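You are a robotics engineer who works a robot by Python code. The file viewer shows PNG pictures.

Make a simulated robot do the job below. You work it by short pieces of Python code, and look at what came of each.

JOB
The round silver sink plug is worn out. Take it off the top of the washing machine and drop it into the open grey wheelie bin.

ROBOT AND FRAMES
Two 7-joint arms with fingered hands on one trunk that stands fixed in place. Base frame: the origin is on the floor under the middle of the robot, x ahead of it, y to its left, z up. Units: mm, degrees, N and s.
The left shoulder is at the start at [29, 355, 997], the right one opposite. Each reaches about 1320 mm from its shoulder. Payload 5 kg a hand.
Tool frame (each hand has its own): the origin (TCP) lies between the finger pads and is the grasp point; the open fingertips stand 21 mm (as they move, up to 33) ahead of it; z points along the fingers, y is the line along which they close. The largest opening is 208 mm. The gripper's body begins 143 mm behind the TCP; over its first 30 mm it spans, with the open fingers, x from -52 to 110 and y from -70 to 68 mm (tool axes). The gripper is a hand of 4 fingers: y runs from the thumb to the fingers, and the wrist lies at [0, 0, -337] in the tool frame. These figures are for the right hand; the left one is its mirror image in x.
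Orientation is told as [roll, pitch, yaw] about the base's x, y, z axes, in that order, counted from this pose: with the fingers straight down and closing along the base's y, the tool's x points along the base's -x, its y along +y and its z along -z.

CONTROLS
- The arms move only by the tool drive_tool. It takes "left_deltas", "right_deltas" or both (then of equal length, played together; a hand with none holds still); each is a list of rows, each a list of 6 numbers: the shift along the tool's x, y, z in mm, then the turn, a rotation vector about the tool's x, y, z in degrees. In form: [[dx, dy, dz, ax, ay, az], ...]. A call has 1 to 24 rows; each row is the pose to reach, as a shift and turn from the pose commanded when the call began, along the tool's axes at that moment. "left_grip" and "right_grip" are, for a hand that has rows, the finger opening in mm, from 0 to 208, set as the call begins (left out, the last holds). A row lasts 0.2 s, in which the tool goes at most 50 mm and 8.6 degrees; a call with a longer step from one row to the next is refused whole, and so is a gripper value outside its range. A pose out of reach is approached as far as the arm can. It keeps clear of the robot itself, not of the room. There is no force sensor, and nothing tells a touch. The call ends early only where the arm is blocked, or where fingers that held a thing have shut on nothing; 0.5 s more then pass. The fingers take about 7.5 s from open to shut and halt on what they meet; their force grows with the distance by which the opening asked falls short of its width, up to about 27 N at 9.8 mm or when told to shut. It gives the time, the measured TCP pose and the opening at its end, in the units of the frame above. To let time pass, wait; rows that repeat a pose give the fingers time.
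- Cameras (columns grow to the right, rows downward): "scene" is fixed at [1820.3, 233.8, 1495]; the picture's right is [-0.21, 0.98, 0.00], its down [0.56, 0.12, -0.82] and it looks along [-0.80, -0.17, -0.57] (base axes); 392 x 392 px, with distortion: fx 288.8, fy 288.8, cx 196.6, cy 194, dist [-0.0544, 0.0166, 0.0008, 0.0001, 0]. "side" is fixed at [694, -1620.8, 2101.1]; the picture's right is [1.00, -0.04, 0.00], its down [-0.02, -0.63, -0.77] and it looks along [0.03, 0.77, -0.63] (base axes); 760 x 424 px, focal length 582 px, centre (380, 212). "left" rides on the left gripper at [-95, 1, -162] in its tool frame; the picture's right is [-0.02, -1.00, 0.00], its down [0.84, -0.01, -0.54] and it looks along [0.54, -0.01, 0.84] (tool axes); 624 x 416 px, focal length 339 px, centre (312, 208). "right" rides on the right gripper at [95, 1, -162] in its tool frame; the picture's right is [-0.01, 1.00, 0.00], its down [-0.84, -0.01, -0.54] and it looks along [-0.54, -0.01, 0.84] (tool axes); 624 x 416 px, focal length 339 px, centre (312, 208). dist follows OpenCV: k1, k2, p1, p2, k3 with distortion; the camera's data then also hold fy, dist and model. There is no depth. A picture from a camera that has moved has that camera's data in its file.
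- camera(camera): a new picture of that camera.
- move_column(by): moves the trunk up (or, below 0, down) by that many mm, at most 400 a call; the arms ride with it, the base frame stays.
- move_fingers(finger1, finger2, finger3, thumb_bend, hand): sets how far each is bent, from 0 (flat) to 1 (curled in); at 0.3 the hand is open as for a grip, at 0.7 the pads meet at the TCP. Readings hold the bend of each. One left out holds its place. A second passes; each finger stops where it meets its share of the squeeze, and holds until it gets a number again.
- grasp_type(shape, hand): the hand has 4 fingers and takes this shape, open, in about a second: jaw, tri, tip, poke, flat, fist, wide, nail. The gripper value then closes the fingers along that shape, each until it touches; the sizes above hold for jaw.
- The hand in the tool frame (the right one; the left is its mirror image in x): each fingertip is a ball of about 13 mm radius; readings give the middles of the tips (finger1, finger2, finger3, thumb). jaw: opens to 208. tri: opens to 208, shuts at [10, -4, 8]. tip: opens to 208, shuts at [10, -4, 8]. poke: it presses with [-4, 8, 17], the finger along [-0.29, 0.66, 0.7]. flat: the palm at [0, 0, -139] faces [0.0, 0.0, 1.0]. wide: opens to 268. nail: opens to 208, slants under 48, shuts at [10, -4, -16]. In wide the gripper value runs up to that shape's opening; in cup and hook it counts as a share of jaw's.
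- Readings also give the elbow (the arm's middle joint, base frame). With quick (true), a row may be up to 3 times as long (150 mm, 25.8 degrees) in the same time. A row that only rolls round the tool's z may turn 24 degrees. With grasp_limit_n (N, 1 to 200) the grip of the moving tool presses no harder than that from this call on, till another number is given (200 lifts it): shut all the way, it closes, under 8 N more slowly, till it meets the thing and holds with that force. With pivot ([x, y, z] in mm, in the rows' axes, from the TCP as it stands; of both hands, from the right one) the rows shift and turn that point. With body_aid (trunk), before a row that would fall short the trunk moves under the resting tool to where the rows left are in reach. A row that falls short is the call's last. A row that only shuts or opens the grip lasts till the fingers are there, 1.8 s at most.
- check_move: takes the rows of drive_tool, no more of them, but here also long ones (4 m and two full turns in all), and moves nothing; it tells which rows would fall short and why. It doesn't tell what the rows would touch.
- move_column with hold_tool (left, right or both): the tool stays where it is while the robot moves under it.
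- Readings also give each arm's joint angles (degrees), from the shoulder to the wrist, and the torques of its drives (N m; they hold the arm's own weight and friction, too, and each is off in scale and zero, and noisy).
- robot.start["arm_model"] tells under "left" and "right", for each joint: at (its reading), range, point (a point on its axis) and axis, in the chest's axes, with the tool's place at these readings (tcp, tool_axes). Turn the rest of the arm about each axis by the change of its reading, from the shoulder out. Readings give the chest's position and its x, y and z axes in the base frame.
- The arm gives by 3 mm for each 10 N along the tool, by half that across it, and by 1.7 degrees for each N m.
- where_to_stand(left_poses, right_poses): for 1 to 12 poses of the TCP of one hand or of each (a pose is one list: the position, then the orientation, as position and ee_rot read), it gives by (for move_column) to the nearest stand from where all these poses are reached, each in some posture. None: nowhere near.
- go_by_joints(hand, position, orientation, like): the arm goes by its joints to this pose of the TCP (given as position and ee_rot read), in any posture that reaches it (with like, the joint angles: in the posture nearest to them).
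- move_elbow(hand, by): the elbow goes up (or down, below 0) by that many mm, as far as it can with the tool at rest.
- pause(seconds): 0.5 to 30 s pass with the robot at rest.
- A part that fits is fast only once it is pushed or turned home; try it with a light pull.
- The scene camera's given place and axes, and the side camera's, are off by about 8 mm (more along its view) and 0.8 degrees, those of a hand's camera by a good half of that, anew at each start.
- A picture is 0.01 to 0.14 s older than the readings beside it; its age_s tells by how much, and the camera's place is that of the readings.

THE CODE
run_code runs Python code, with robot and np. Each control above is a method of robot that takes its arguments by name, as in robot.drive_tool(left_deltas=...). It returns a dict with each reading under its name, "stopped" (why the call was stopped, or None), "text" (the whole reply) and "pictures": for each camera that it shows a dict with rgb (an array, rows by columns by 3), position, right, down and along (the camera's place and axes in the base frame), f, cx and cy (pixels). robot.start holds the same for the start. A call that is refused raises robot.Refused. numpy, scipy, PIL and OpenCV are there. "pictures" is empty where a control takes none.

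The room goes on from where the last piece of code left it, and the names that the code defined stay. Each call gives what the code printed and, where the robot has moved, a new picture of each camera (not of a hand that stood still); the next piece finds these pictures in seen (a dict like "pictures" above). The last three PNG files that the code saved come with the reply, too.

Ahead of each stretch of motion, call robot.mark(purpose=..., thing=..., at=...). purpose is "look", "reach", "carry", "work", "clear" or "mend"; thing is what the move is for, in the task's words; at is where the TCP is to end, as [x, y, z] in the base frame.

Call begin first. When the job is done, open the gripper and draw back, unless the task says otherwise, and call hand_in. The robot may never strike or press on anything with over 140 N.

Request:
begin()

```text
The code runs in /workdir/runs/start0.
time_s: 0.0
left_position: [751.8, 353.7, 1113.4]
left_ee_rot: [0.0, 0.0, 4.2]
left_width: 207.8
left_shape: jaw
left_bend: [0.3, 0.3, 0.3, 0.3]
left_fingertips: [[-28.6, 117.2, 8.3], [29.3, 117.7, 8.2], [29.1, -117.2, 7.8], [-29.7, -117.4, 7.5]]
left_joint angles: [124.6, 32.5, -90.8, 68.3, -69.4, 115.2, -45.5]
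left_joint torques: [60.91, -2.84, 28.68, -6.79, -0.99, 0.64, -0.8]
left_elbow: [408.8, 602.4, 1237.9]
right_position: [549.2, -157.8, 1095.5]
right_ee_rot: [0.0, 0.1, 4.2]
right_width: 207.9
right_shape: jaw
right_bend: [0.3, 0.3, 0.3, 0.3]
right_fingertips: [[28.7, 116.4, 8.4], [-29.3, 116.6, 8.4], [-29.6, -115.8, 9.1], [29.0, -117.5, 7.9]]
right_joint angles: [118.7, 28.0, -72.0, 96.8, 119.8, -115.2, -14.7]
right_joint torques: [57.7, 6.09, 29.15, -10.72, -0.45, -0.2, 0.83]
right_elbow: [441.5, -561.0, 1216.7]
trunk travel left (down, up): [-376.0, 245.0]
chest position: [9.2, -0.6, 998.8]
chest axes: [[0.9994, 0.0, -0.0357], [0.0, 1.0, 0.0], [0.0357, 0.0, 0.9994]]
at 0 s; pictures: scene, right, left, side
```

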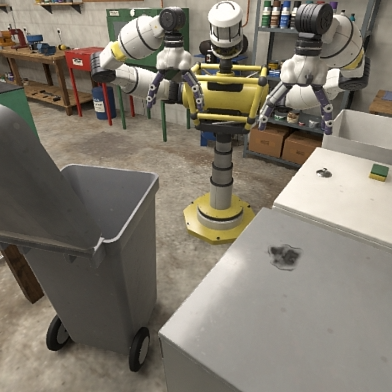

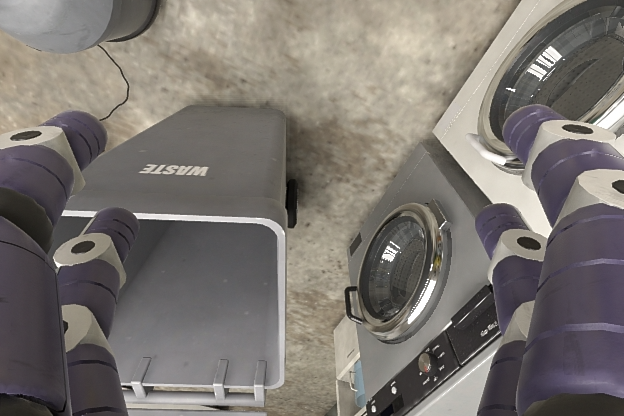

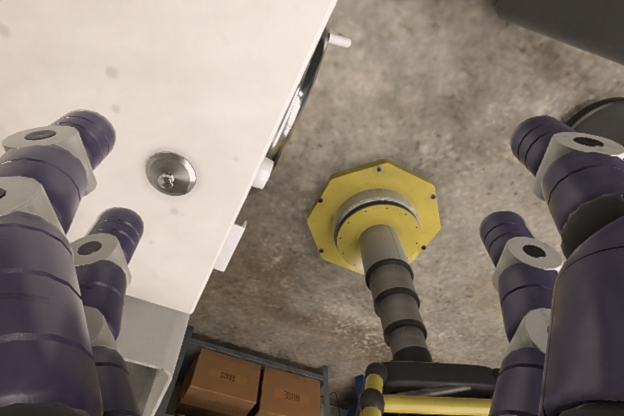

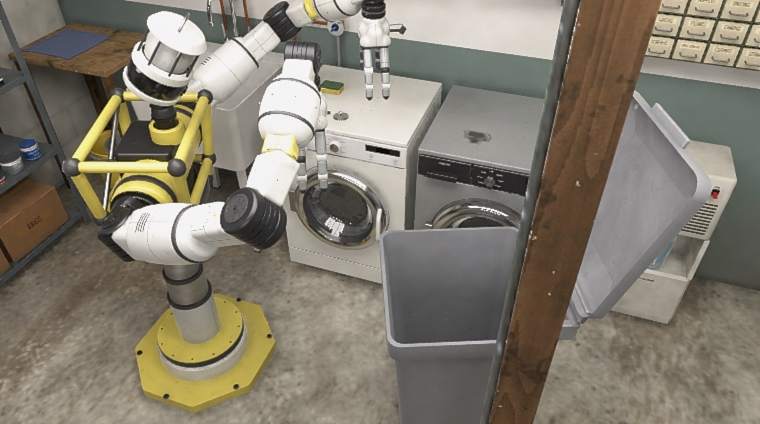

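```python
from PIL import Image
import cv2
P=robot.start["pictures"]
for k,v in P.items():
    print(k,{a:b for a,b in v.items() if a!='rgb'})
def crop(p,box,s,name):
    im=Image.fromarray(np.array(p['rgb']).astype(np.uint8)).crop(box)
    im=im.resize((im.width*s,im.height*s),Image.BICUBIC); im.save(name)
crop(P['left'],(130,135,215,215),10,'a.png')
crop(P['scene'],(300,150,392,200),10,'b.png')
crop(P['side'],(310,75,380,135),12,'c.png')
print(robot.start['arm_model'])
```

```text
scene {'position': array([1820.3,  233.8, 1495. ]), 'right': array([-0.2128,  0.9771,  0.    ]), 'down': array([ 0.5601,  0.122 , -0.8194]), 'along': array([-0.8006, -0.1744, -0.5732]), 'f': 288.8, 'cx': 196.6, 'cy': 194.0, 'fy': 288.8, 'dist': array([-0.0544,  0.0166,  0.0008,  0.0001,  0.    ]), 'model': 'radial', 'age_s': 0.125}
right {'position': array([ 454.6, -163.6, 1258.4]), 'right': array([-5.930e-02,  9.983e-01,  5.000e-04]), 'down': array([0.8408, 0.0497, 0.5392]), 'along': array([ 0.5381,  0.0324, -0.8422]), 'f': 338.6, 'cx': 312.0, 'cy': 208.0, 'age_s': 0.141}
left {'position': array([ 846.2,  360.8, 1275.4]), 'right': array([ 0.0874, -0.9962,  0.0011]), 'down': array([-0.8396, -0.073 ,  0.5382]), 'along': array([-0.5361, -0.0479, -0.8428]), 'f': 338.6, 'cx': 312.0, 'cy': 208.0, 'age_s': 0.121}
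side {'position': array([  694. , -1620.8,  2101.1]), 'right': array([ 0.9992, -0.039 ,  0.    ]), 'down': array([-0.0247, -0.6323, -0.7743]), 'along': array([ 0.0302,  0.7737, -0.6328]), 'f': 582.5, 'cx': 380.0, 'cy': 212.0, 'age_s': 0.129}
{'left': {'at': [124.59, 32.48, -90.78, 68.26, -69.41, 115.16, -45.53], 'range': [[-66.0, 170.0], [-23.0, 147.0], [-147.0, 147.0], [2.0, 144.0], [-164.0, 164.0], [-115.0, 115.0], [-172.0, 172.0]], 'point': [[20.0, 268.6, 0.0], [20.0, 355.3, 0.0], [126.2, 437.4, 73.2], [390.6, 597.7, 254.9], [510.0, 539.8, 335.2], [726.0, 352.8, 479.1], [728.0, 352.8, 424.2]], 'axis': [[0.0, -1.0, 0.0], [-0.5677, 0.0, 0.8233], [-0.6944, -0.5371, -0.4789], [0.5616, 0.0116, -0.8274], [-0.6751, 0.5846, -0.45], [0.6454, 0.7635, 0.0237], [-0.0365, -0.0001, 0.9993]], 'slides': [False, False, False, False, False, False, False], 'tcp': [738.3, 352.9, 142.2], 'tool_axes': [[-0.9966, -0.074, -0.0364], [-0.0739, 0.9973, -0.0026], [0.0365, 0.0001, -0.9993]]}, 'right': {'at': [118.67, 27.97, -72.02, 96.82, 119.79, -115.16, -14.69], 'range': [[-66.0, 170.0], [-23.0, 147.0], [-147.0, 147.0], [2.0, 144.0], [-164.0, 164.0], [-115.0, 115.0], [-172.0, 172.0]], 'point': [[20.0, -268.6, 0.0], [20.0, -355.3, 0.0], [138.5, -427.0, 64.8], [424.0, -563.1, 233.9], [476.2, -442.8, 316.6], [524.1, -158.2, 454.5], [526.0, -158.2, 399.6]], 'axis': [[0.0, -1.0, 0.0], [0.4798, 0.0, -0.8774], [0.7749, -0.4691, 0.4237], [-0.5834, -0.2726, 0.7651], [0.1497, 0.8898, 0.4312], [0.9826, -0.1822, 0.0349], [0.0356, 0.0004, -0.9994]], 'slides': [False, False, False, False, False, False, False], 'tcp': [536.1, -158.1, 117.6], 'tool_axes': [[-0.9967, -0.073, -0.0355], [-0.073, 0.9973, -0.0022], [0.0356, 0.0004, -0.9994]]}}
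at 0 s; pictures: a.png, b.png, c.png
```

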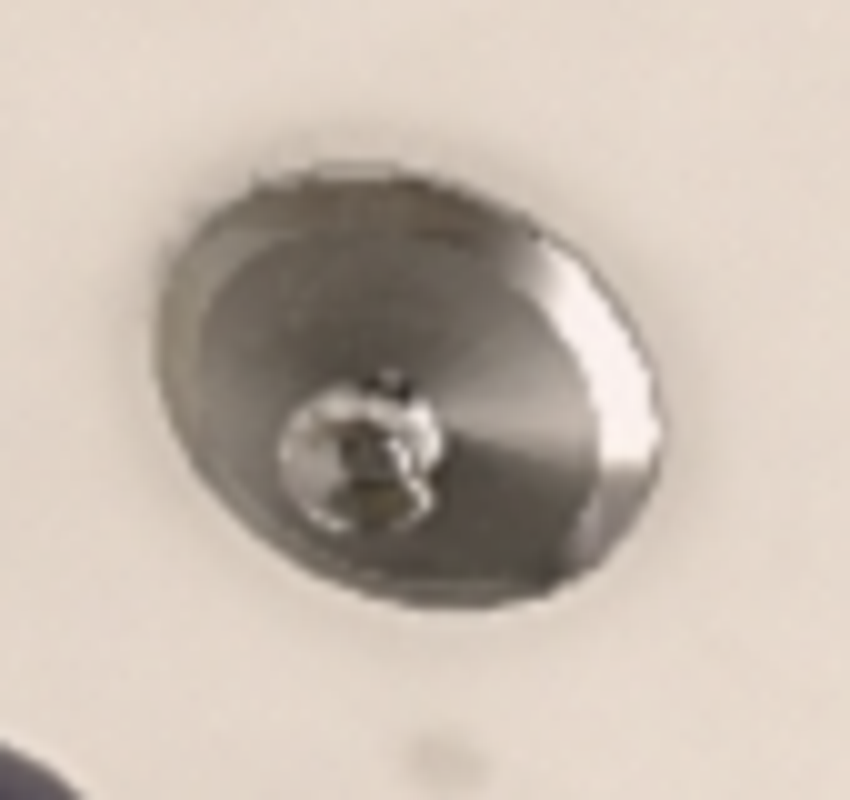

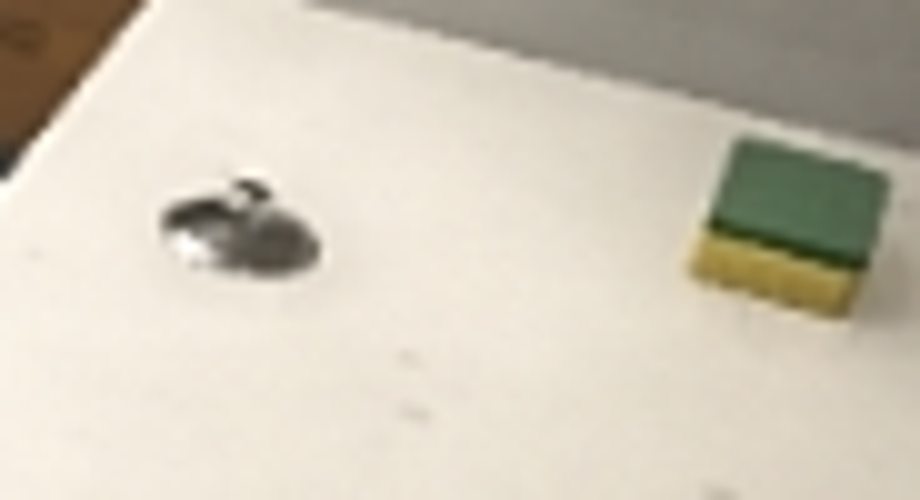

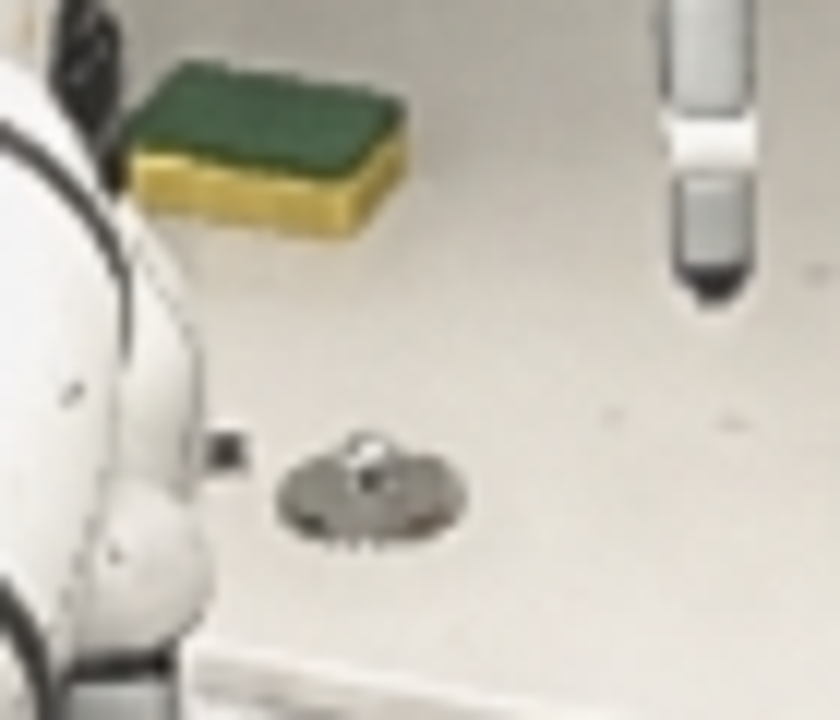

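```python
def ray(p,u,v):
    if 'dist' in p:
        K=np.array([[p['f'],0,p['cx']],[0,p['fy'],p['cy']],[0,0,1]])
        x,y=cv2.undistortPoints(np.array([[[u,v]]],float),K,np.array(p['dist']))[0,0]
    else:
        x,y=(u-p['cx'])/p['f'],(v-p['cy'])/p['f']
    d=np.array(p['along'])+x*np.array(p['right'])+y*np.array(p['down'])
    return np.array(p['position'],float),d/np.linalg.norm(d)
def tri(rays):
    A=np.zeros((3,3));b=np.zeros(3)
    for o,d in rays:
        M=np.eye(3)-np.outer(d,d);A+=M;b+=M@o
    X=np.linalg.solve(A,b)
    return X,[round(float(np.linalg.norm(np.cross(X-o,d))),1) for o,d in rays]
def onz(p,u,v,z):
    o,d=ray(p,u,v);return o+d*(z-o[2])/d[2]
def proj(p,X):
    d=np.array(X,float)-p['position']
    c=np.array([d@p['right'],d@p['down'],d@p['along']])
    if 'dist' in p:
        K=np.array([[p['f'],0,p['cx']],[0,p['fy'],p['cy']],[0,0,1]])
        return cv2.projectPoints(c[None],np.zeros(3),np.zeros(3),K,np.array(p['dist']))[0][0,0]
    return np.array([p['cx']+p['f']*c[0]/c[2],p['cy']+p['f']*c[1]/c[2]])
np.set_printoptions(precision=1,suppress=True)
rd=[ray(P['left'],171,173.6),ray(P['scene'],324,173.6),ray(P['side'],341,116.4)]
print('disc',tri(rd),tri(rd[:2]),tri(rd[1:]),tri(rd[::2]))
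rk=[ray(P['left'],166,181),ray(P['scene'],325,169.5),ray(P['side'],340.8,113)]
print('knob',tri(rk))
for z in (840,850,860):
    pts=[onz(P['left'],130+u/10,135+v/10,z) for u,v in [(152,335),(250,185),(360,163),(560,250),(662,430),(590,570),(450,610),(250,530)]]
    pts=np.array(pts)
    A=np.c_[2*pts[:,:2],np.ones(len(pts))];s=np.linalg.lstsq(A,(pts[:,:2]**2).sum(1),rcond=None)[0]
    print(z,s[:2],np.linalg.norm(pts[:,:2]-s[:2],axis=1))
crop(P['scene'],(0,80,200,392),4,'a.png')
crop(P['side'],(360,80,760,424),3,'b.png')
crop(P['scene'],(196,100,392,260),5,'c.png')
```

```text
disc (array([613.9, 552.7, 840.9]), [11.1, 9.9, 9.8]) (array([598.7, 557.3, 820.9]), [6.5, 6.5]) (array([615.3, 561.6, 839.3]), [7.1, 7.1]) (array([616.7, 536.1, 859.3]), [3.4, 3.4])
knob (array([612.6, 552.3, 859.8]), [10.5, 8.8, 7.8])
840 [608.3 543. ] [35.4 35.6 35.9 35.  36.  35.4 35.6 35.6]
850 [613.7 538.8] [34.6 34.8 35.1 34.2 35.1 34.5 34.8 34.8]
860 [619.2 534.6] [33.7 34.  34.2 33.3 34.3 33.7 34.  33.9]
at 0 s; pictures: a.png, b.png, c.png
```

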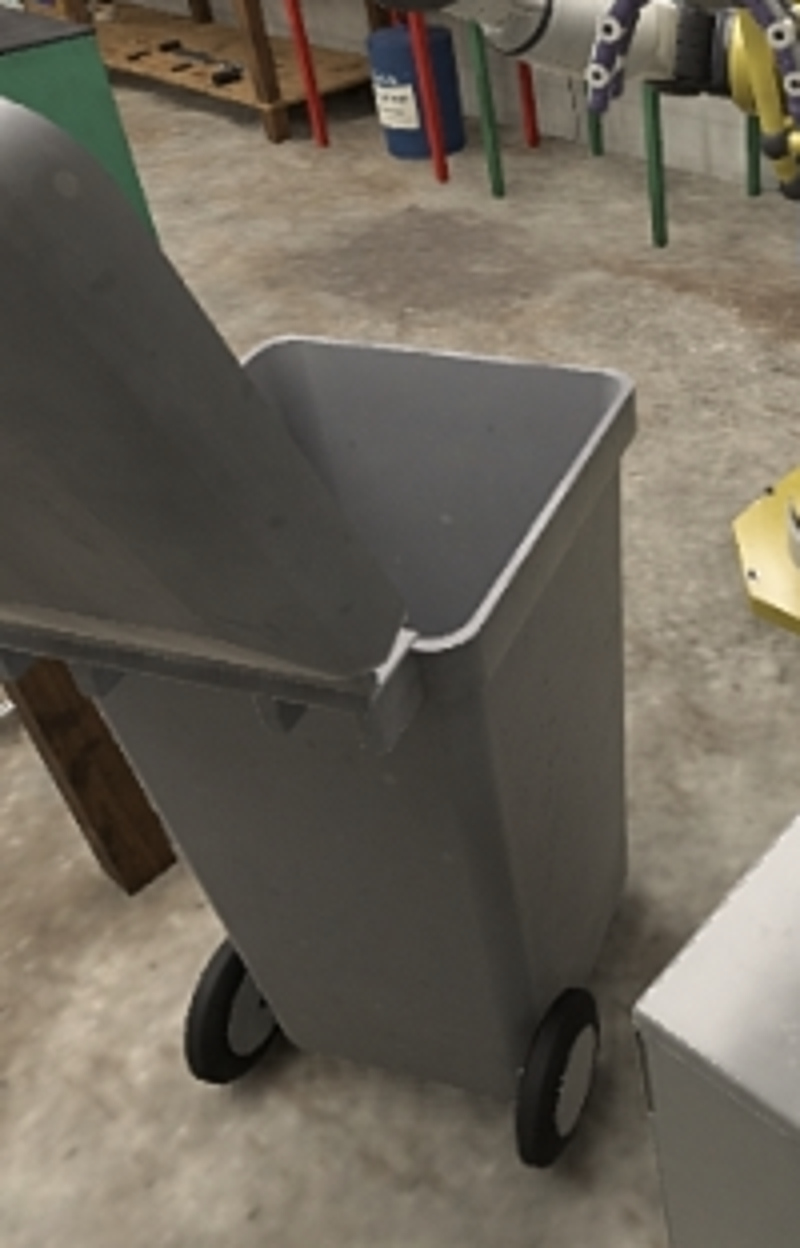

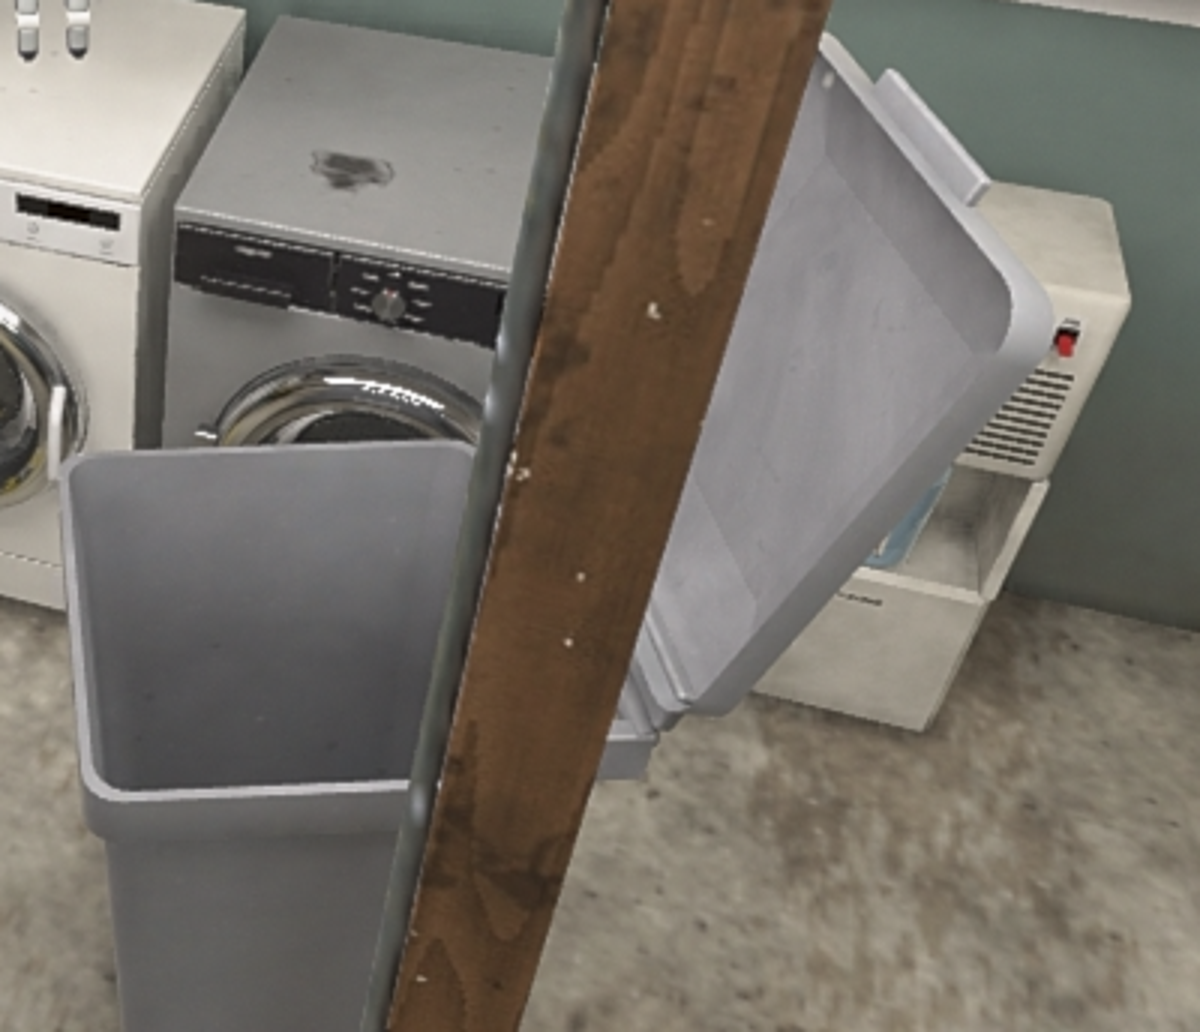

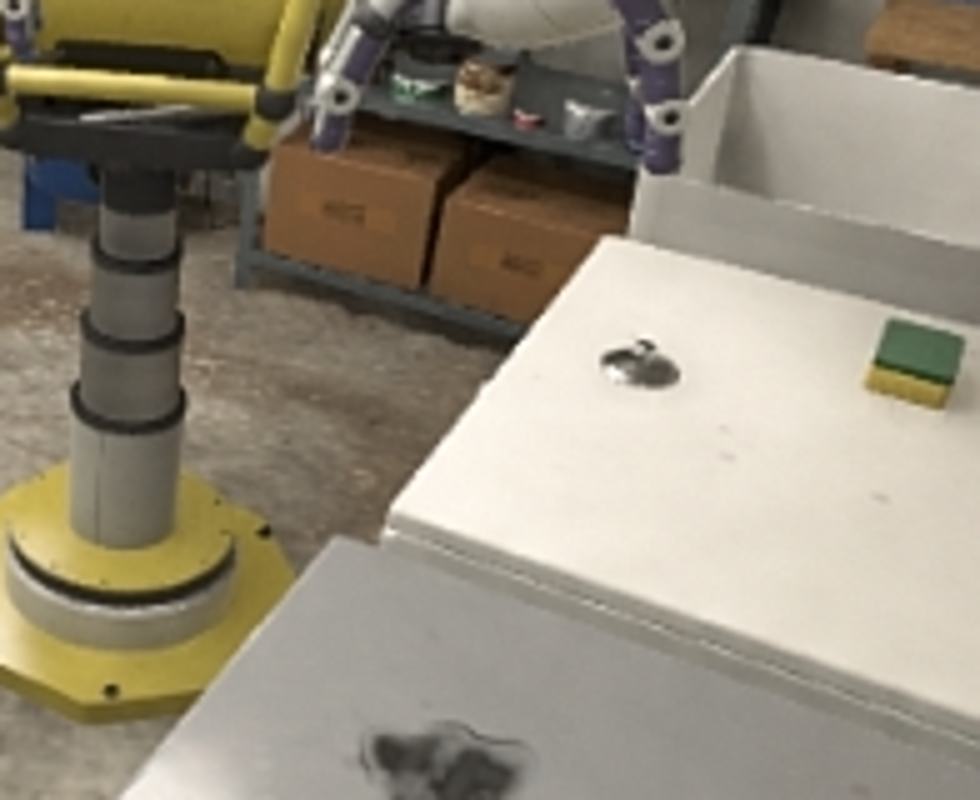

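```python
c1=tri([ray(P['scene'],158,175),ray(P['side'],381,233),ray(P['right'],283,222)]);print(c1)
c2=tri([ray(P['scene'],66,164),ray(P['side'],389,346)]);print(c2)
c3=tri([ray(P['scene'],116,243),ray(P['right'],283,388)]);print(c3)
for z in (920,940,960):
    print(z,onz(P['right'],283,222,z),onz(P['right'],283,388,z),onz(P['right'],62,212,z),onz(P['side'],389,346,z),onz(P['side'],381,233,z))
print('machine corner',tri([ray(P['scene'],316.5,147.5),ray(P['left'],191,313)]))
print('machine corner2',tri([ray(P['scene'],273.5,202),ray(P['side'],407,145)]))
print('lid top', tri([ray(P['scene'],10,107),ray(P['side'],636,92)]))
print('sponge', tri([ray(P['scene'],385,181.5),ray(P['side'],344,89)]), tri([ray(P['scene'],369,177.5),ray(P['side'],339,95)]))
print(robot.where_to_stand(left_poses=[[614,540,860,0,0,4.2],[614,540,1050,0,0,4.2],[900,-380,1080,0,0,-30]])['text'])
```

```text
(array([ 758.5, -180.6,  823.2]), [9.4, 9.3, 10.2])
(array([ 761.8, -638.9,  824.7]), [6.9, 6.9])
(array([1214.9, -176.4,  827.7]), [8.6, 8.6])
920 [ 693.1 -184.7  920. ] [1057.7 -179.9  920. ] [ 694.1 -448.5  920. ] [ 752.2 -706.6  920. ] [ 749.5 -278.6  920. ]
940 [ 679.  -183.4  940. ] [1022.  -178.9  940. ] [ 679.9 -431.7  940. ] [ 751.2 -722.1  940. ] [ 748.5 -301.3  940. ]
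960 [ 664.9 -182.2  960. ] [ 986.4 -177.9  960. ] [ 665.8 -414.9  960. ] [ 750.2 -737.6  960. ] [ 747.6 -324.1  960. ]
machine corner (array([248.3, 573.2, 788.5]), [6.4, 6.4])
machine corner2 (array([880.6, 336.8, 835.3]), [5.2, 5.2])
lid top (array([1449. , -173.8, 1340.9]), [18.2, 18.2])
sponge (array([624.8, 817.7, 837.1]), [5.4, 5.4]) (array([603.2, 757.3, 837.6]), [6.6, 6.6])
by: None
at 0 s; pictures: scene, side
```

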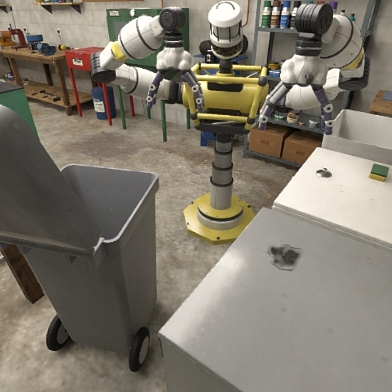

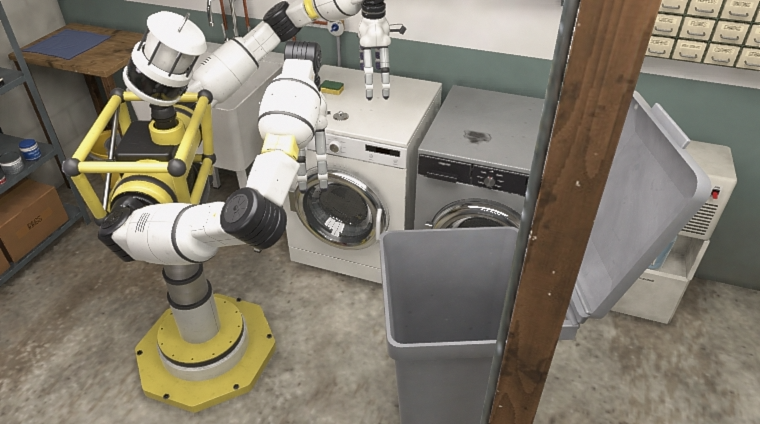

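```python
from scipy.spatial.transform import Rotation as Rot, Slerp
R0=np.diag([-1.,1,-1])
def Rm(e): return Rot.from_euler('xyz',e,degrees=True).as_matrix()@R0
def eul(R): return Rot.from_matrix(R@R0.T).as_euler('xyz',degrees=True)
def row(p0,Ra,p,Rb):
    return [float(x) for x in np.r_[Ra.T@(np.array(p,float)-p0),Rot.from_matrix(Ra.T@Rb).as_rotvec(degrees=True)]]
S=robot.start
pL,RL=np.array(S['left_position']),Rm(S['left_ee_rot'])
pR,RR=np.array(S['right_position']),Rm(S['right_ee_rot'])
print('post foot',onz(P['scene'],33,302,0))
for e,p in (([0,-38,-38],[900,-330,870]),([0,-45,-38],[920,-350,870]),([0,-30,-38],[880,-310,870])):
    print(e,p,Rm(e)[:,2]*100,robot.where_to_stand(left_poses=[[595,540,875,0,0,4.2],p+e])['text'][:30])
r=robot.check_move(left_deltas=[row(pL,RL,[595,540,960],RL),row(pL,RL,[595,540,870],RL),row(pL,RL,[595,540,960],RL),row(pL,RL,[850,100,980],Rm([0,-20,-15])),row(pL,RL,[900,-330,900],Rm([0,-38,-38]))])
print(r['text'])
r=robot.check_move(right_deltas=[row(pR,RR,[480,-460,1050],RR)])
print(r['text'])
```

```text
post foot [1038.4 -936.6    0. ]
[0, -38, -38] [900, -330, 870] [ 48.5 -37.9 -78.8] by: 100.0
[0, -45, -38] [920, -350, 870] [ 55.7 -43.5 -70.7] by: 0.0
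[0, -30, -38] [880, -310, 870] [ 39.4 -30.8 -86.6] by: 100.0
left hand would fall short: row 5 (row 5: the arm would meet the other arm; short by 24.0 mm and 2.0 degrees; the last pose is in reach with the trunk moved by 50.0 mm; with body_aid the robot looks for a place from which the rows are in reach)
left fingertips at the last pose, as now bent (base frame): [[995.0, -256.0, 912.0], [959.0, -227.0, 876.0], [815.0, -412.0, 876.0], [851.0, -440.0, 912.0]]
every row is in reach
right fingertips at the last pose, as now bent (base frame): [[442.0, -347.0, 1042.0], [500.0, -342.0, 1042.0], [517.0, -574.0, 1041.0], [459.0, -579.0, 1042.0]]
at 0 s; pictures: scene, side
```

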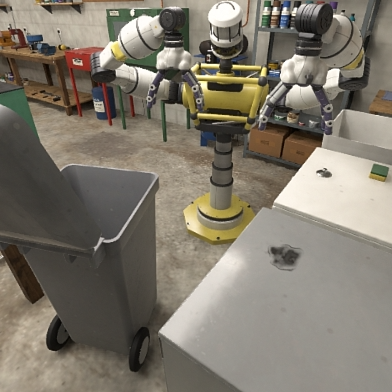

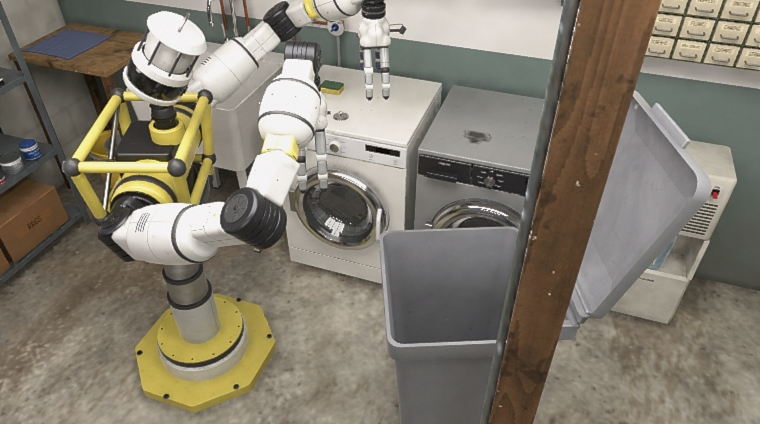

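```python
robot.mark(purpose="reach",thing="round silver sink plug",at=[600,540,875])
r=robot.grasp_type(shape="tip",hand="left")
print(r['text'])
```

```text
time_s: 0.9
left_position: [751.8, 353.7, 1113.3]
left_ee_rot: [0.0, 0.0, 4.2]
left_width: 207.8
left_shape: tip
left_bend: [0.3, 0.3, 0.3, 0.3]
left_fingertips: [[-28.6, 117.2, 8.3], [29.3, 117.7, 8.2], [29.1, -117.2, 7.8], [-29.7, -117.4, 7.5]]
left_joint angles: [124.6, 32.5, -90.8, 68.3, -69.4, 115.2, -45.5]
left_joint torques: [60.78, -3.69, 28.54, -7.93, -1.03, 0.49, -0.79]
left_elbow: [408.8, 602.4, 1237.9]
right_position: [549.2, -157.7, 1095.5]
right_ee_rot: [0.0, 0.1, 4.2]
right_width: 207.9
right_shape: jaw
right_bend: [0.3, 0.3, 0.3, 0.3]
right_fingertips: [[28.7, 116.4, 8.4], [-29.3, 116.6, 8.4], [-29.6, -115.8, 9.1], [29.0, -117.5, 7.9]]
right_joint angles: [118.7, 28.0, -72.0, 96.8, 119.8, -115.2, -14.7]
right_joint torques: [57.35, 5.47, 28.45, -11.31, -0.47, -0.22, 1.03]
right_elbow: [441.5, -561.0, 1216.7]
trunk travel left (down, up): [-376.0, 245.0]
chest position: [9.3, -0.6, 998.8]
chest axes: [[0.9994, 0.0, -0.0358], [0.0, 1.0, 0.0], [0.0358, 0.0, 0.9994]]
at 1 s; pictures: scene, side
```

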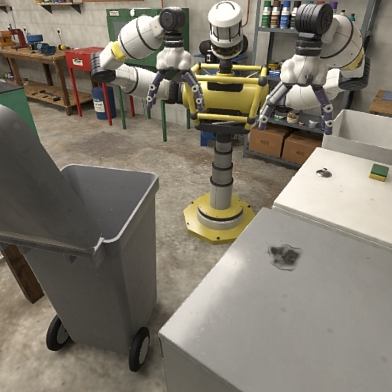

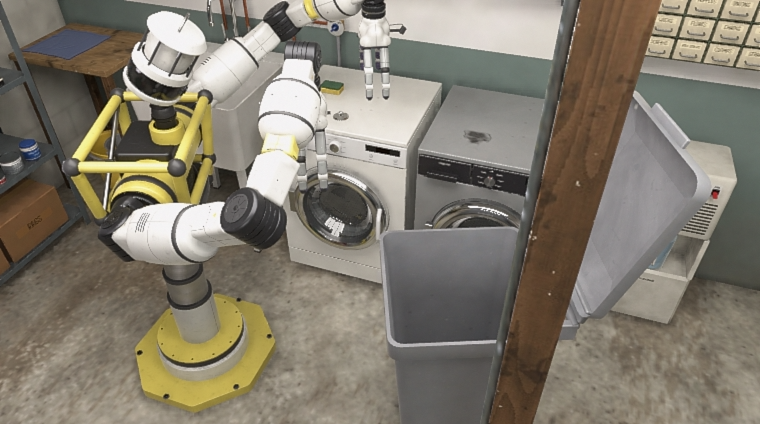

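```python
def ease(n):
    t=np.arange(1,n+1)/n
    return 3*t**2-2*t**3
tgt=np.array([600,543,955.])
rows=[]
for s in ease(24):
    p=pL+(tgt-pL)*s
    p[2]=pL[2]+(tgt[2]-pL[2])*(0.7*s+0.3*s*s)
    rows.append(row(pL,RL,p,RL))
print(robot.check_move(left_deltas=rows)['text'])
r1=robot.drive_tool(left_deltas=rows,left_grip=56)
print(r1['text'],r1['stopped'])
```

```text
every row is in reach
left fingertips at the last pose, as now bent (base frame): [[620.0, 661.0, 947.0], [563.0, 657.0, 947.0], [580.0, 423.0, 947.0], [638.0, 428.0, 947.0]]
time_s: 6.1
left_position: [600.3, 542.5, 955.7]
left_ee_rot: [0.0, -0.1, 4.2]
left_width: 57.1
left_shape: tip
left_bend: [0.59, 0.59, 0.59, 0.59]
left_fingertips: [[-29.6, 39.9, 8.0], [29.2, 39.4, 7.5], [28.9, -40.2, 8.2], [-29.4, -40.1, 7.4]]
left_joint angles: [136.1, 63.7, -111.5, 102.9, -67.6, 103.8, -47.4]
left_joint torques: [41.5, -18.06, 31.4, -10.6, -0.92, 0.68, -0.93]
left_elbow: [224.2, 799.0, 1161.8]
right_position: [549.3, -157.8, 1095.5]
right_ee_rot: [0.0, 0.1, 4.2]
right_width: 207.9
right_shape: jaw
right_bend: [0.3, 0.3, 0.3, 0.3]
right_fingertips: [[28.7, 116.4, 8.4], [-29.3, 116.6, 8.4], [-29.6, -115.8, 9.1], [29.0, -117.5, 7.9]]
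right_joint angles: [118.7, 27.9, -72.0, 96.8, 119.8, -115.2, -14.7]
right_joint torques: [58.53, 5.8, 29.05, -9.4, -0.53, -0.28, 0.84]
right_elbow: [440.8, -562.1, 1216.9]
left joints allow a turn about the tool's z of: [120.0, -220.0]
trunk travel left (down, up): [-376.0, 245.0]
chest position: [10.4, 0.3, 998.0]
chest axes: [[0.9993, 0.0, -0.0361], [0.0, 1.0, 0.0], [0.0361, 0.0, 0.9993]] None
at 6 s; pictures: scene, left, side
```

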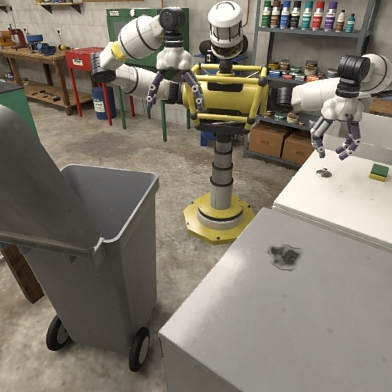

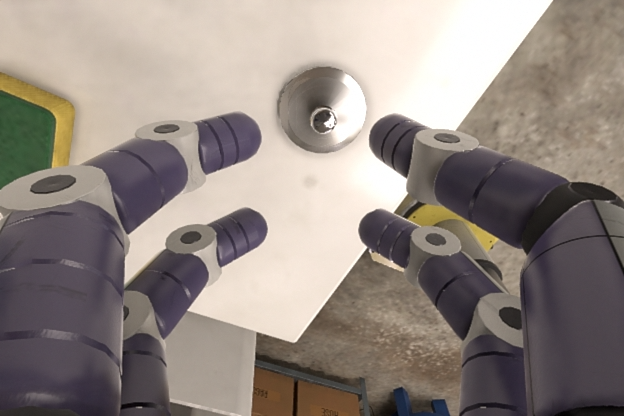

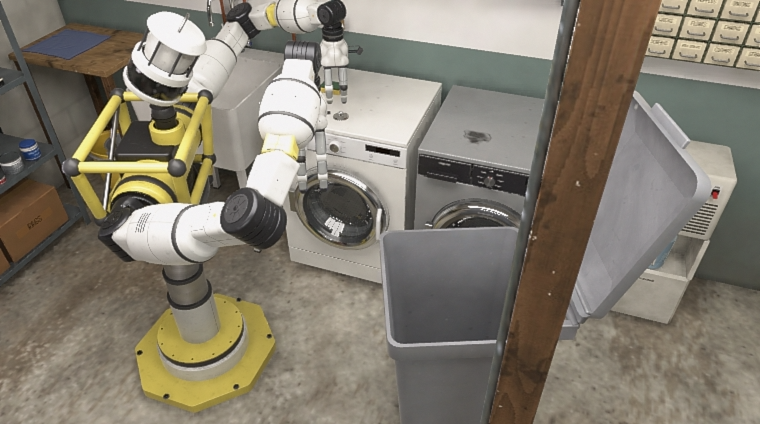

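```python
L1=seen['left'];Q1=dict(seen)
print({a:b for a,b in L1.items() if a!='rgb'})
crop(L1,(270,58,375,163),9,'a.png')
crop(L1,(190,100,440,280),4,'b.png')
crop(seen['scene'],(300,120,370,190),12,'c.png')
p1=np.array(r1['left_position']);R1=Rm(r1['left_ee_rot'])
for t in r1['left_fingertips']:
    X=p1+R1@np.array(t)
    print(X,proj(L1,X),13*L1['f']/((X-L1['position'])@L1['along']),proj(seen['scene'],X),proj(seen['side'],X))
```

```text
{'position': array([ 694.8,  550.5, 1116.6]), 'right': array([ 0.1, -1. ,  0. ]), 'down': array([-0.8, -0.1,  0.5]), 'along': array([-0.5, -0. , -0.8]), 'f': 338.6, 'cx': 312.0, 'cy': 208.0, 'age_s': 0.136}
[626.9 584.5 947.8] [235.9 139.1] 24.844457148809994 [337.3 152.3] [343.4  92.4]
[568.3 579.7 948.1] [246.9 230.4] 21.121215390279126 [333.8 146.2] [329.3  93.1]
[574.4 500.3 947.4] [375.9 230.6] 21.017746174938694 [315.3 145.1] [330.3 102.5]
[632.6 504.7 948.4] [388.7 141.7] 24.81609128826724 [318.1 150.8] [344.6 101.5]
at 6 s; pictures: a.png, b.png, c.png
```

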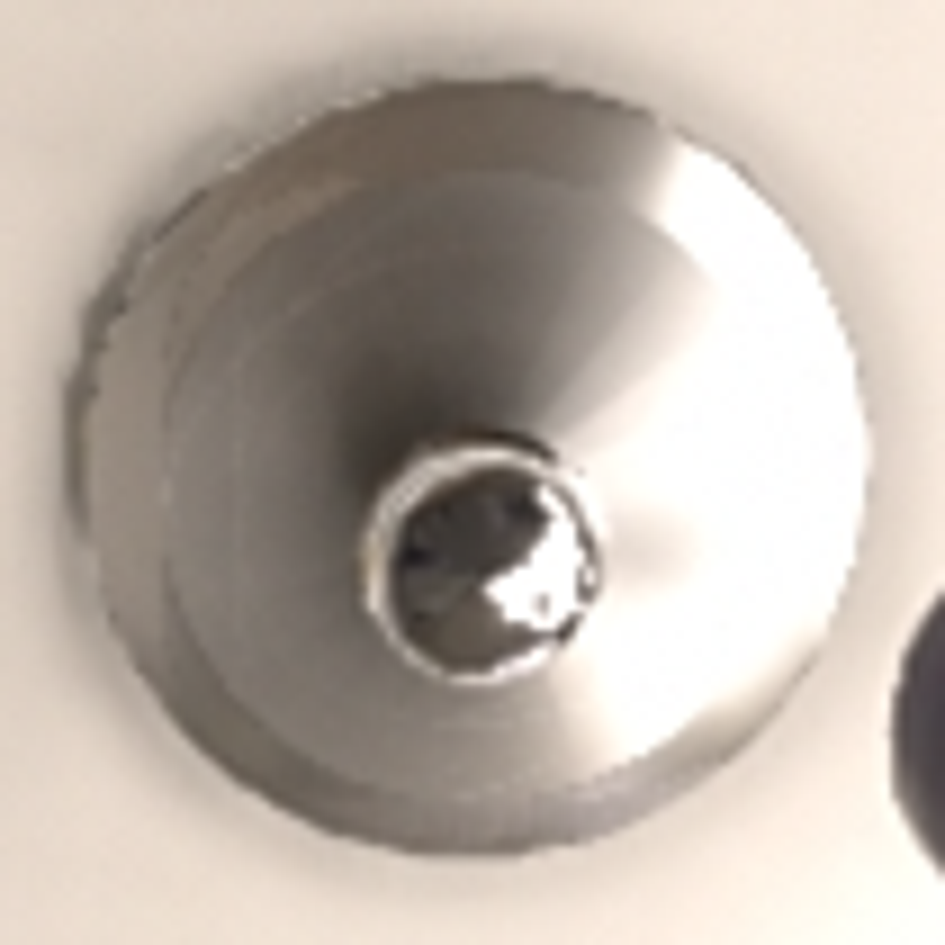

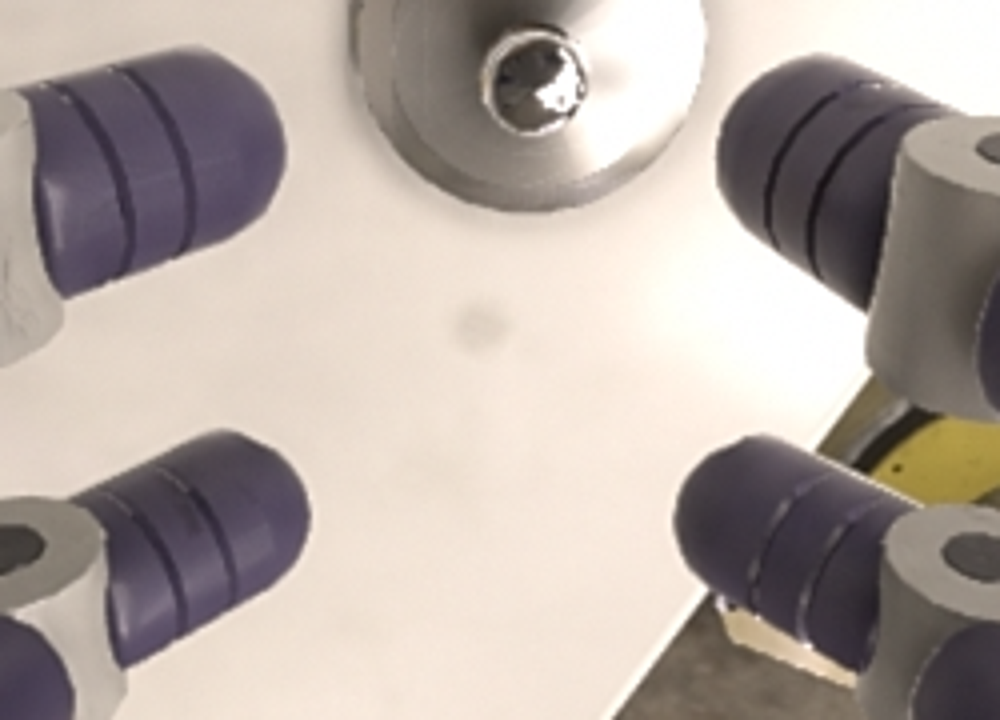

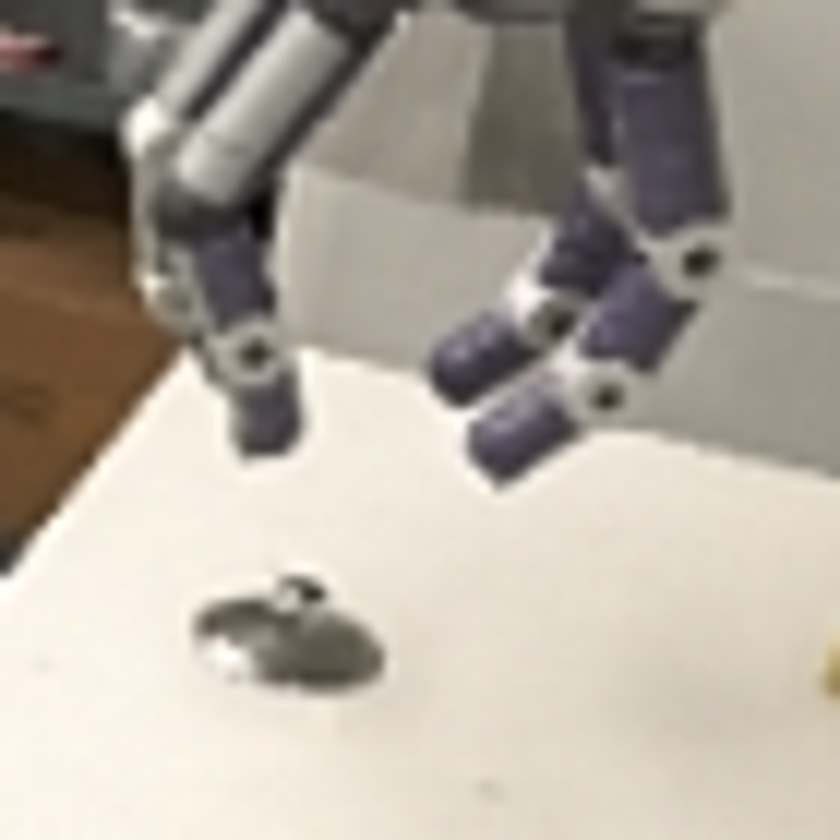

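```python
from scipy.optimize import least_squares
rc=robot.camera(camera="left");L2=rc['pictures']['left']
print(rc['text'])
L0=P['left']
out0=[(130+u/10,135+v/10) for u,v in [(152,335),(250,185),(360,166),(560,250),(662,430),(590,570),(450,610),(250,530)]]
in0=[(130+u/10,135+v/10) for u,v in [(200,350),(260,258),(350,235),(540,290),(600,440),(565,545),(450,582)]]
out1=[(270+u/9,58+v/9) for u,v in [(85,450),(200,192),(480,78),(680,135),(800,255),(872,470),(810,665),(650,812),(480,857),(300,818),(160,695)]]
in1=[(270+u/9,58+v/9) for u,v in [(165,470),(260,260),(480,172),(650,210),(200,660),(330,770),(480,800),(650,750)]]
k0=(130+36.0,135+45.8);k1=(270+486/9,58+566/9)
print('knob',tri([ray(L0,*k0),ray(L1,*k1)]))
def fit(sets):
    def f(x):
        return np.concatenate([[np.linalg.norm(onz(p,u,v,x[2])[:2]-x[:2])-x[3] for u,v in pts] for p,pts in sets])
    s=least_squares(f,[614,540,850,35]);return s.x,s.fun
print('outer',fit([(L0,out0),(L1,out1)]))
print('inner',fit([(L0,in0),(L1,in1)]))
print('stain',tri([ray(L0,174.5,211.2),ray(L1,190+482/4,100+326/4)]))
print('corner',tri([ray(L0,191,313.5),ray(L1,297,343)]))
X=tri([ray(L0,*k0),ray(L1,*k1)])[0]
print('knob dia',250/9*((X-L1['position'])@L1['along'])/L1['f'])
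crop(L2,(190,100,440,280),4,'b.png')
crop(L2,(270,58,375,163),9,'a.png')
crop(seen['side'],(315,80,365,130),16,'c.png')
```

```text
taken
knob (array([617.9, 535.1, 876.4]), [0.3, 0.3])
outer (array([617.8, 535.4, 857.6,  33.6]), array([ 0.5,  0.8,  0.5, -0.1,  0.7,  0.1,  0.4,  0.5, -0.4, -0.2, -0.4,
       -0.5, -0.7,  0.3, -0.1, -0.3, -0.2, -0.3, -0.7]))
inner (array([617.5, 534.9, 860.4,  27. ]), array([ 0.3, -0.4, -1.2,  1.3, -0.9,  0.7,  0.4, -0.2,  0.2, -0. ,  0.4,
        0.7, -0.1, -0.7, -0.5]))
stain (array([555.6, 539.5, 854.6]), [0.3, 0.3])
corner (array([332.8, 537.5, 856.4]), [0.5, 0.5])
knob dia 20.059611400531193
at 6 s; pictures: b.png, a.png, c.png
```

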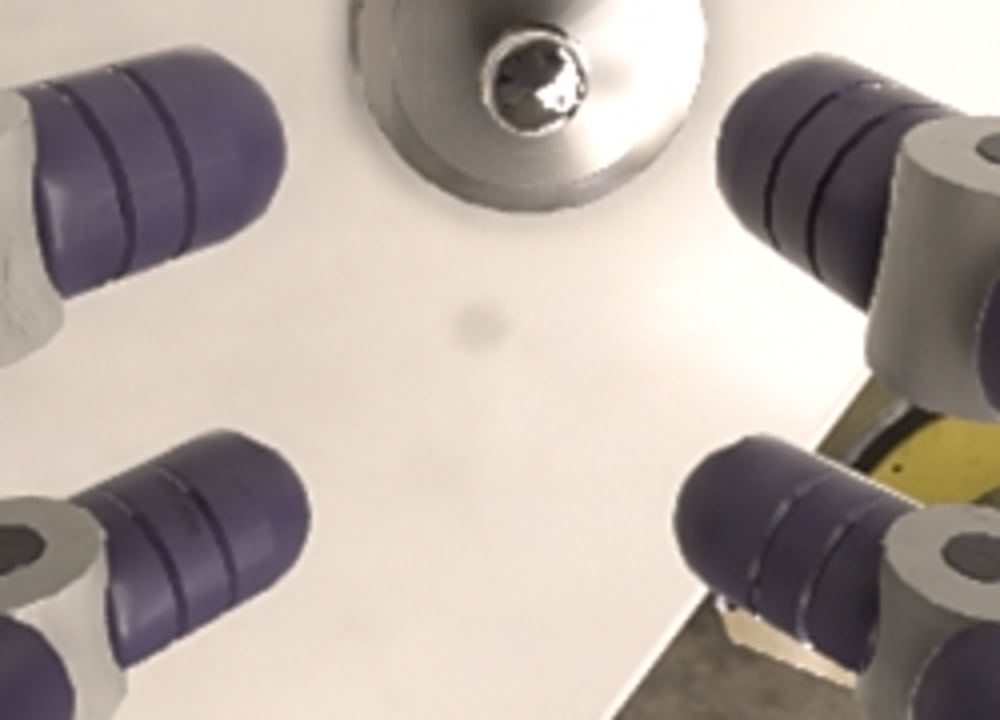

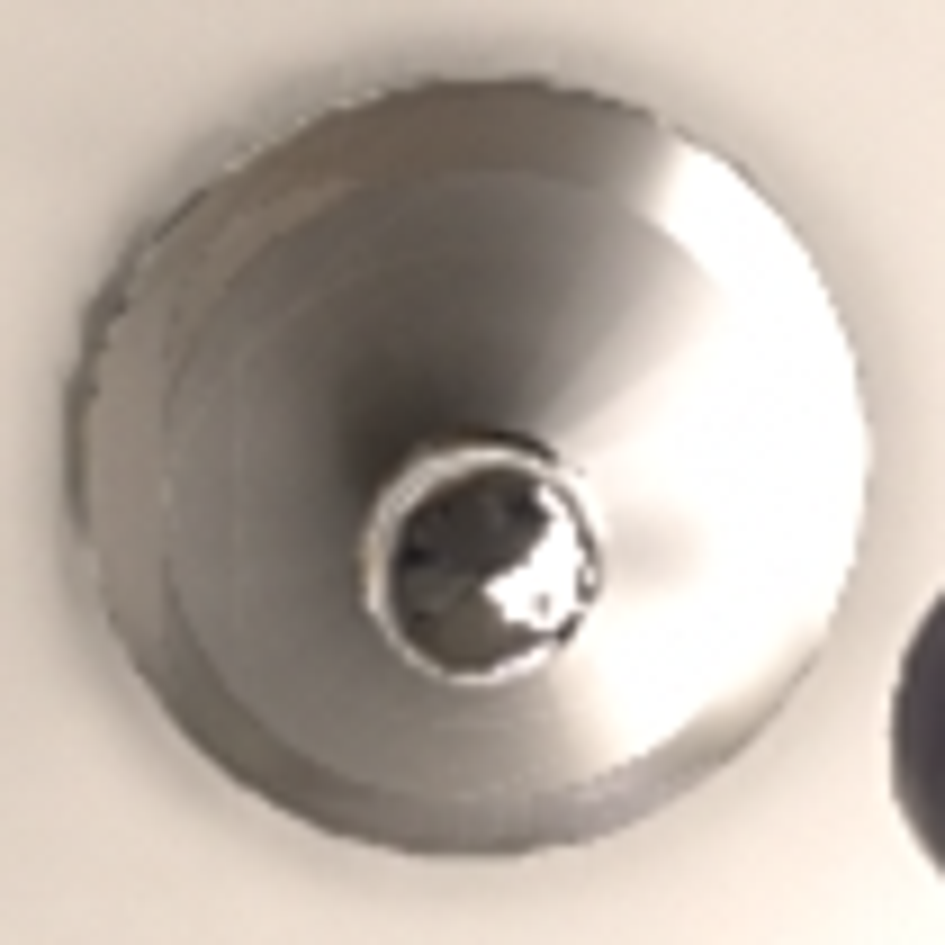

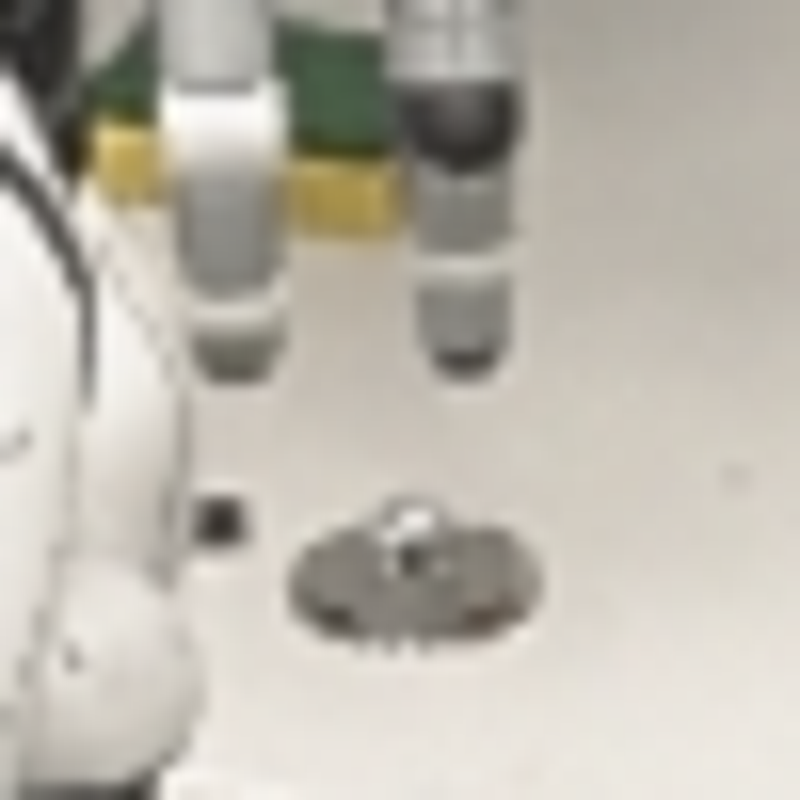

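```python
from PIL import ImageDraw
def tipsheet(views,name,cam=lambda p:p):
    sheet=Image.new('RGB',(4*400,400*len(views)))
    for j,(p,rd_) in enumerate(views):
        pp=np.array(rd_['left_position']);RR_=Rm(rd_['left_ee_rot'])
        q=cam(p)
        for i,t in enumerate(rd_['left_fingertips']):
            X=pp+RR_@np.array(t);u,v=proj(p,X);u0,v0=int(u)-40,int(v)-40
            im=Image.fromarray(np.array(p['rgb']).astype(np.uint8)).crop((u0,v0,u0+80,v0+80)).resize((400,400),Image.BICUBIC)
            d=X-q['position'];D=np.linalg.norm(d);d/=D
            a=np.cross(d,[0,1,0]);a/=np.linalg.norm(a);b=np.cross(d,a)
            dr=ImageDraw.Draw(im)
            for th in np.linspace(0,2*np.pi,48):
                w=proj(q,X+13*(a*np.cos(th)+b*np.sin(th)));w=(w-[u0,v0])*5
                dr.ellipse([w[0]-1.5,w[1]-1.5,w[0]+1.5,w[1]+1.5],fill=(0,255,0))
            sheet.paste(im,(400*i,400*j))
    sheet.save(name)
tipsheet([(L0,S),(L2,r1)],'a.png')
```

```text
at 6 s; pictures: a.png
```

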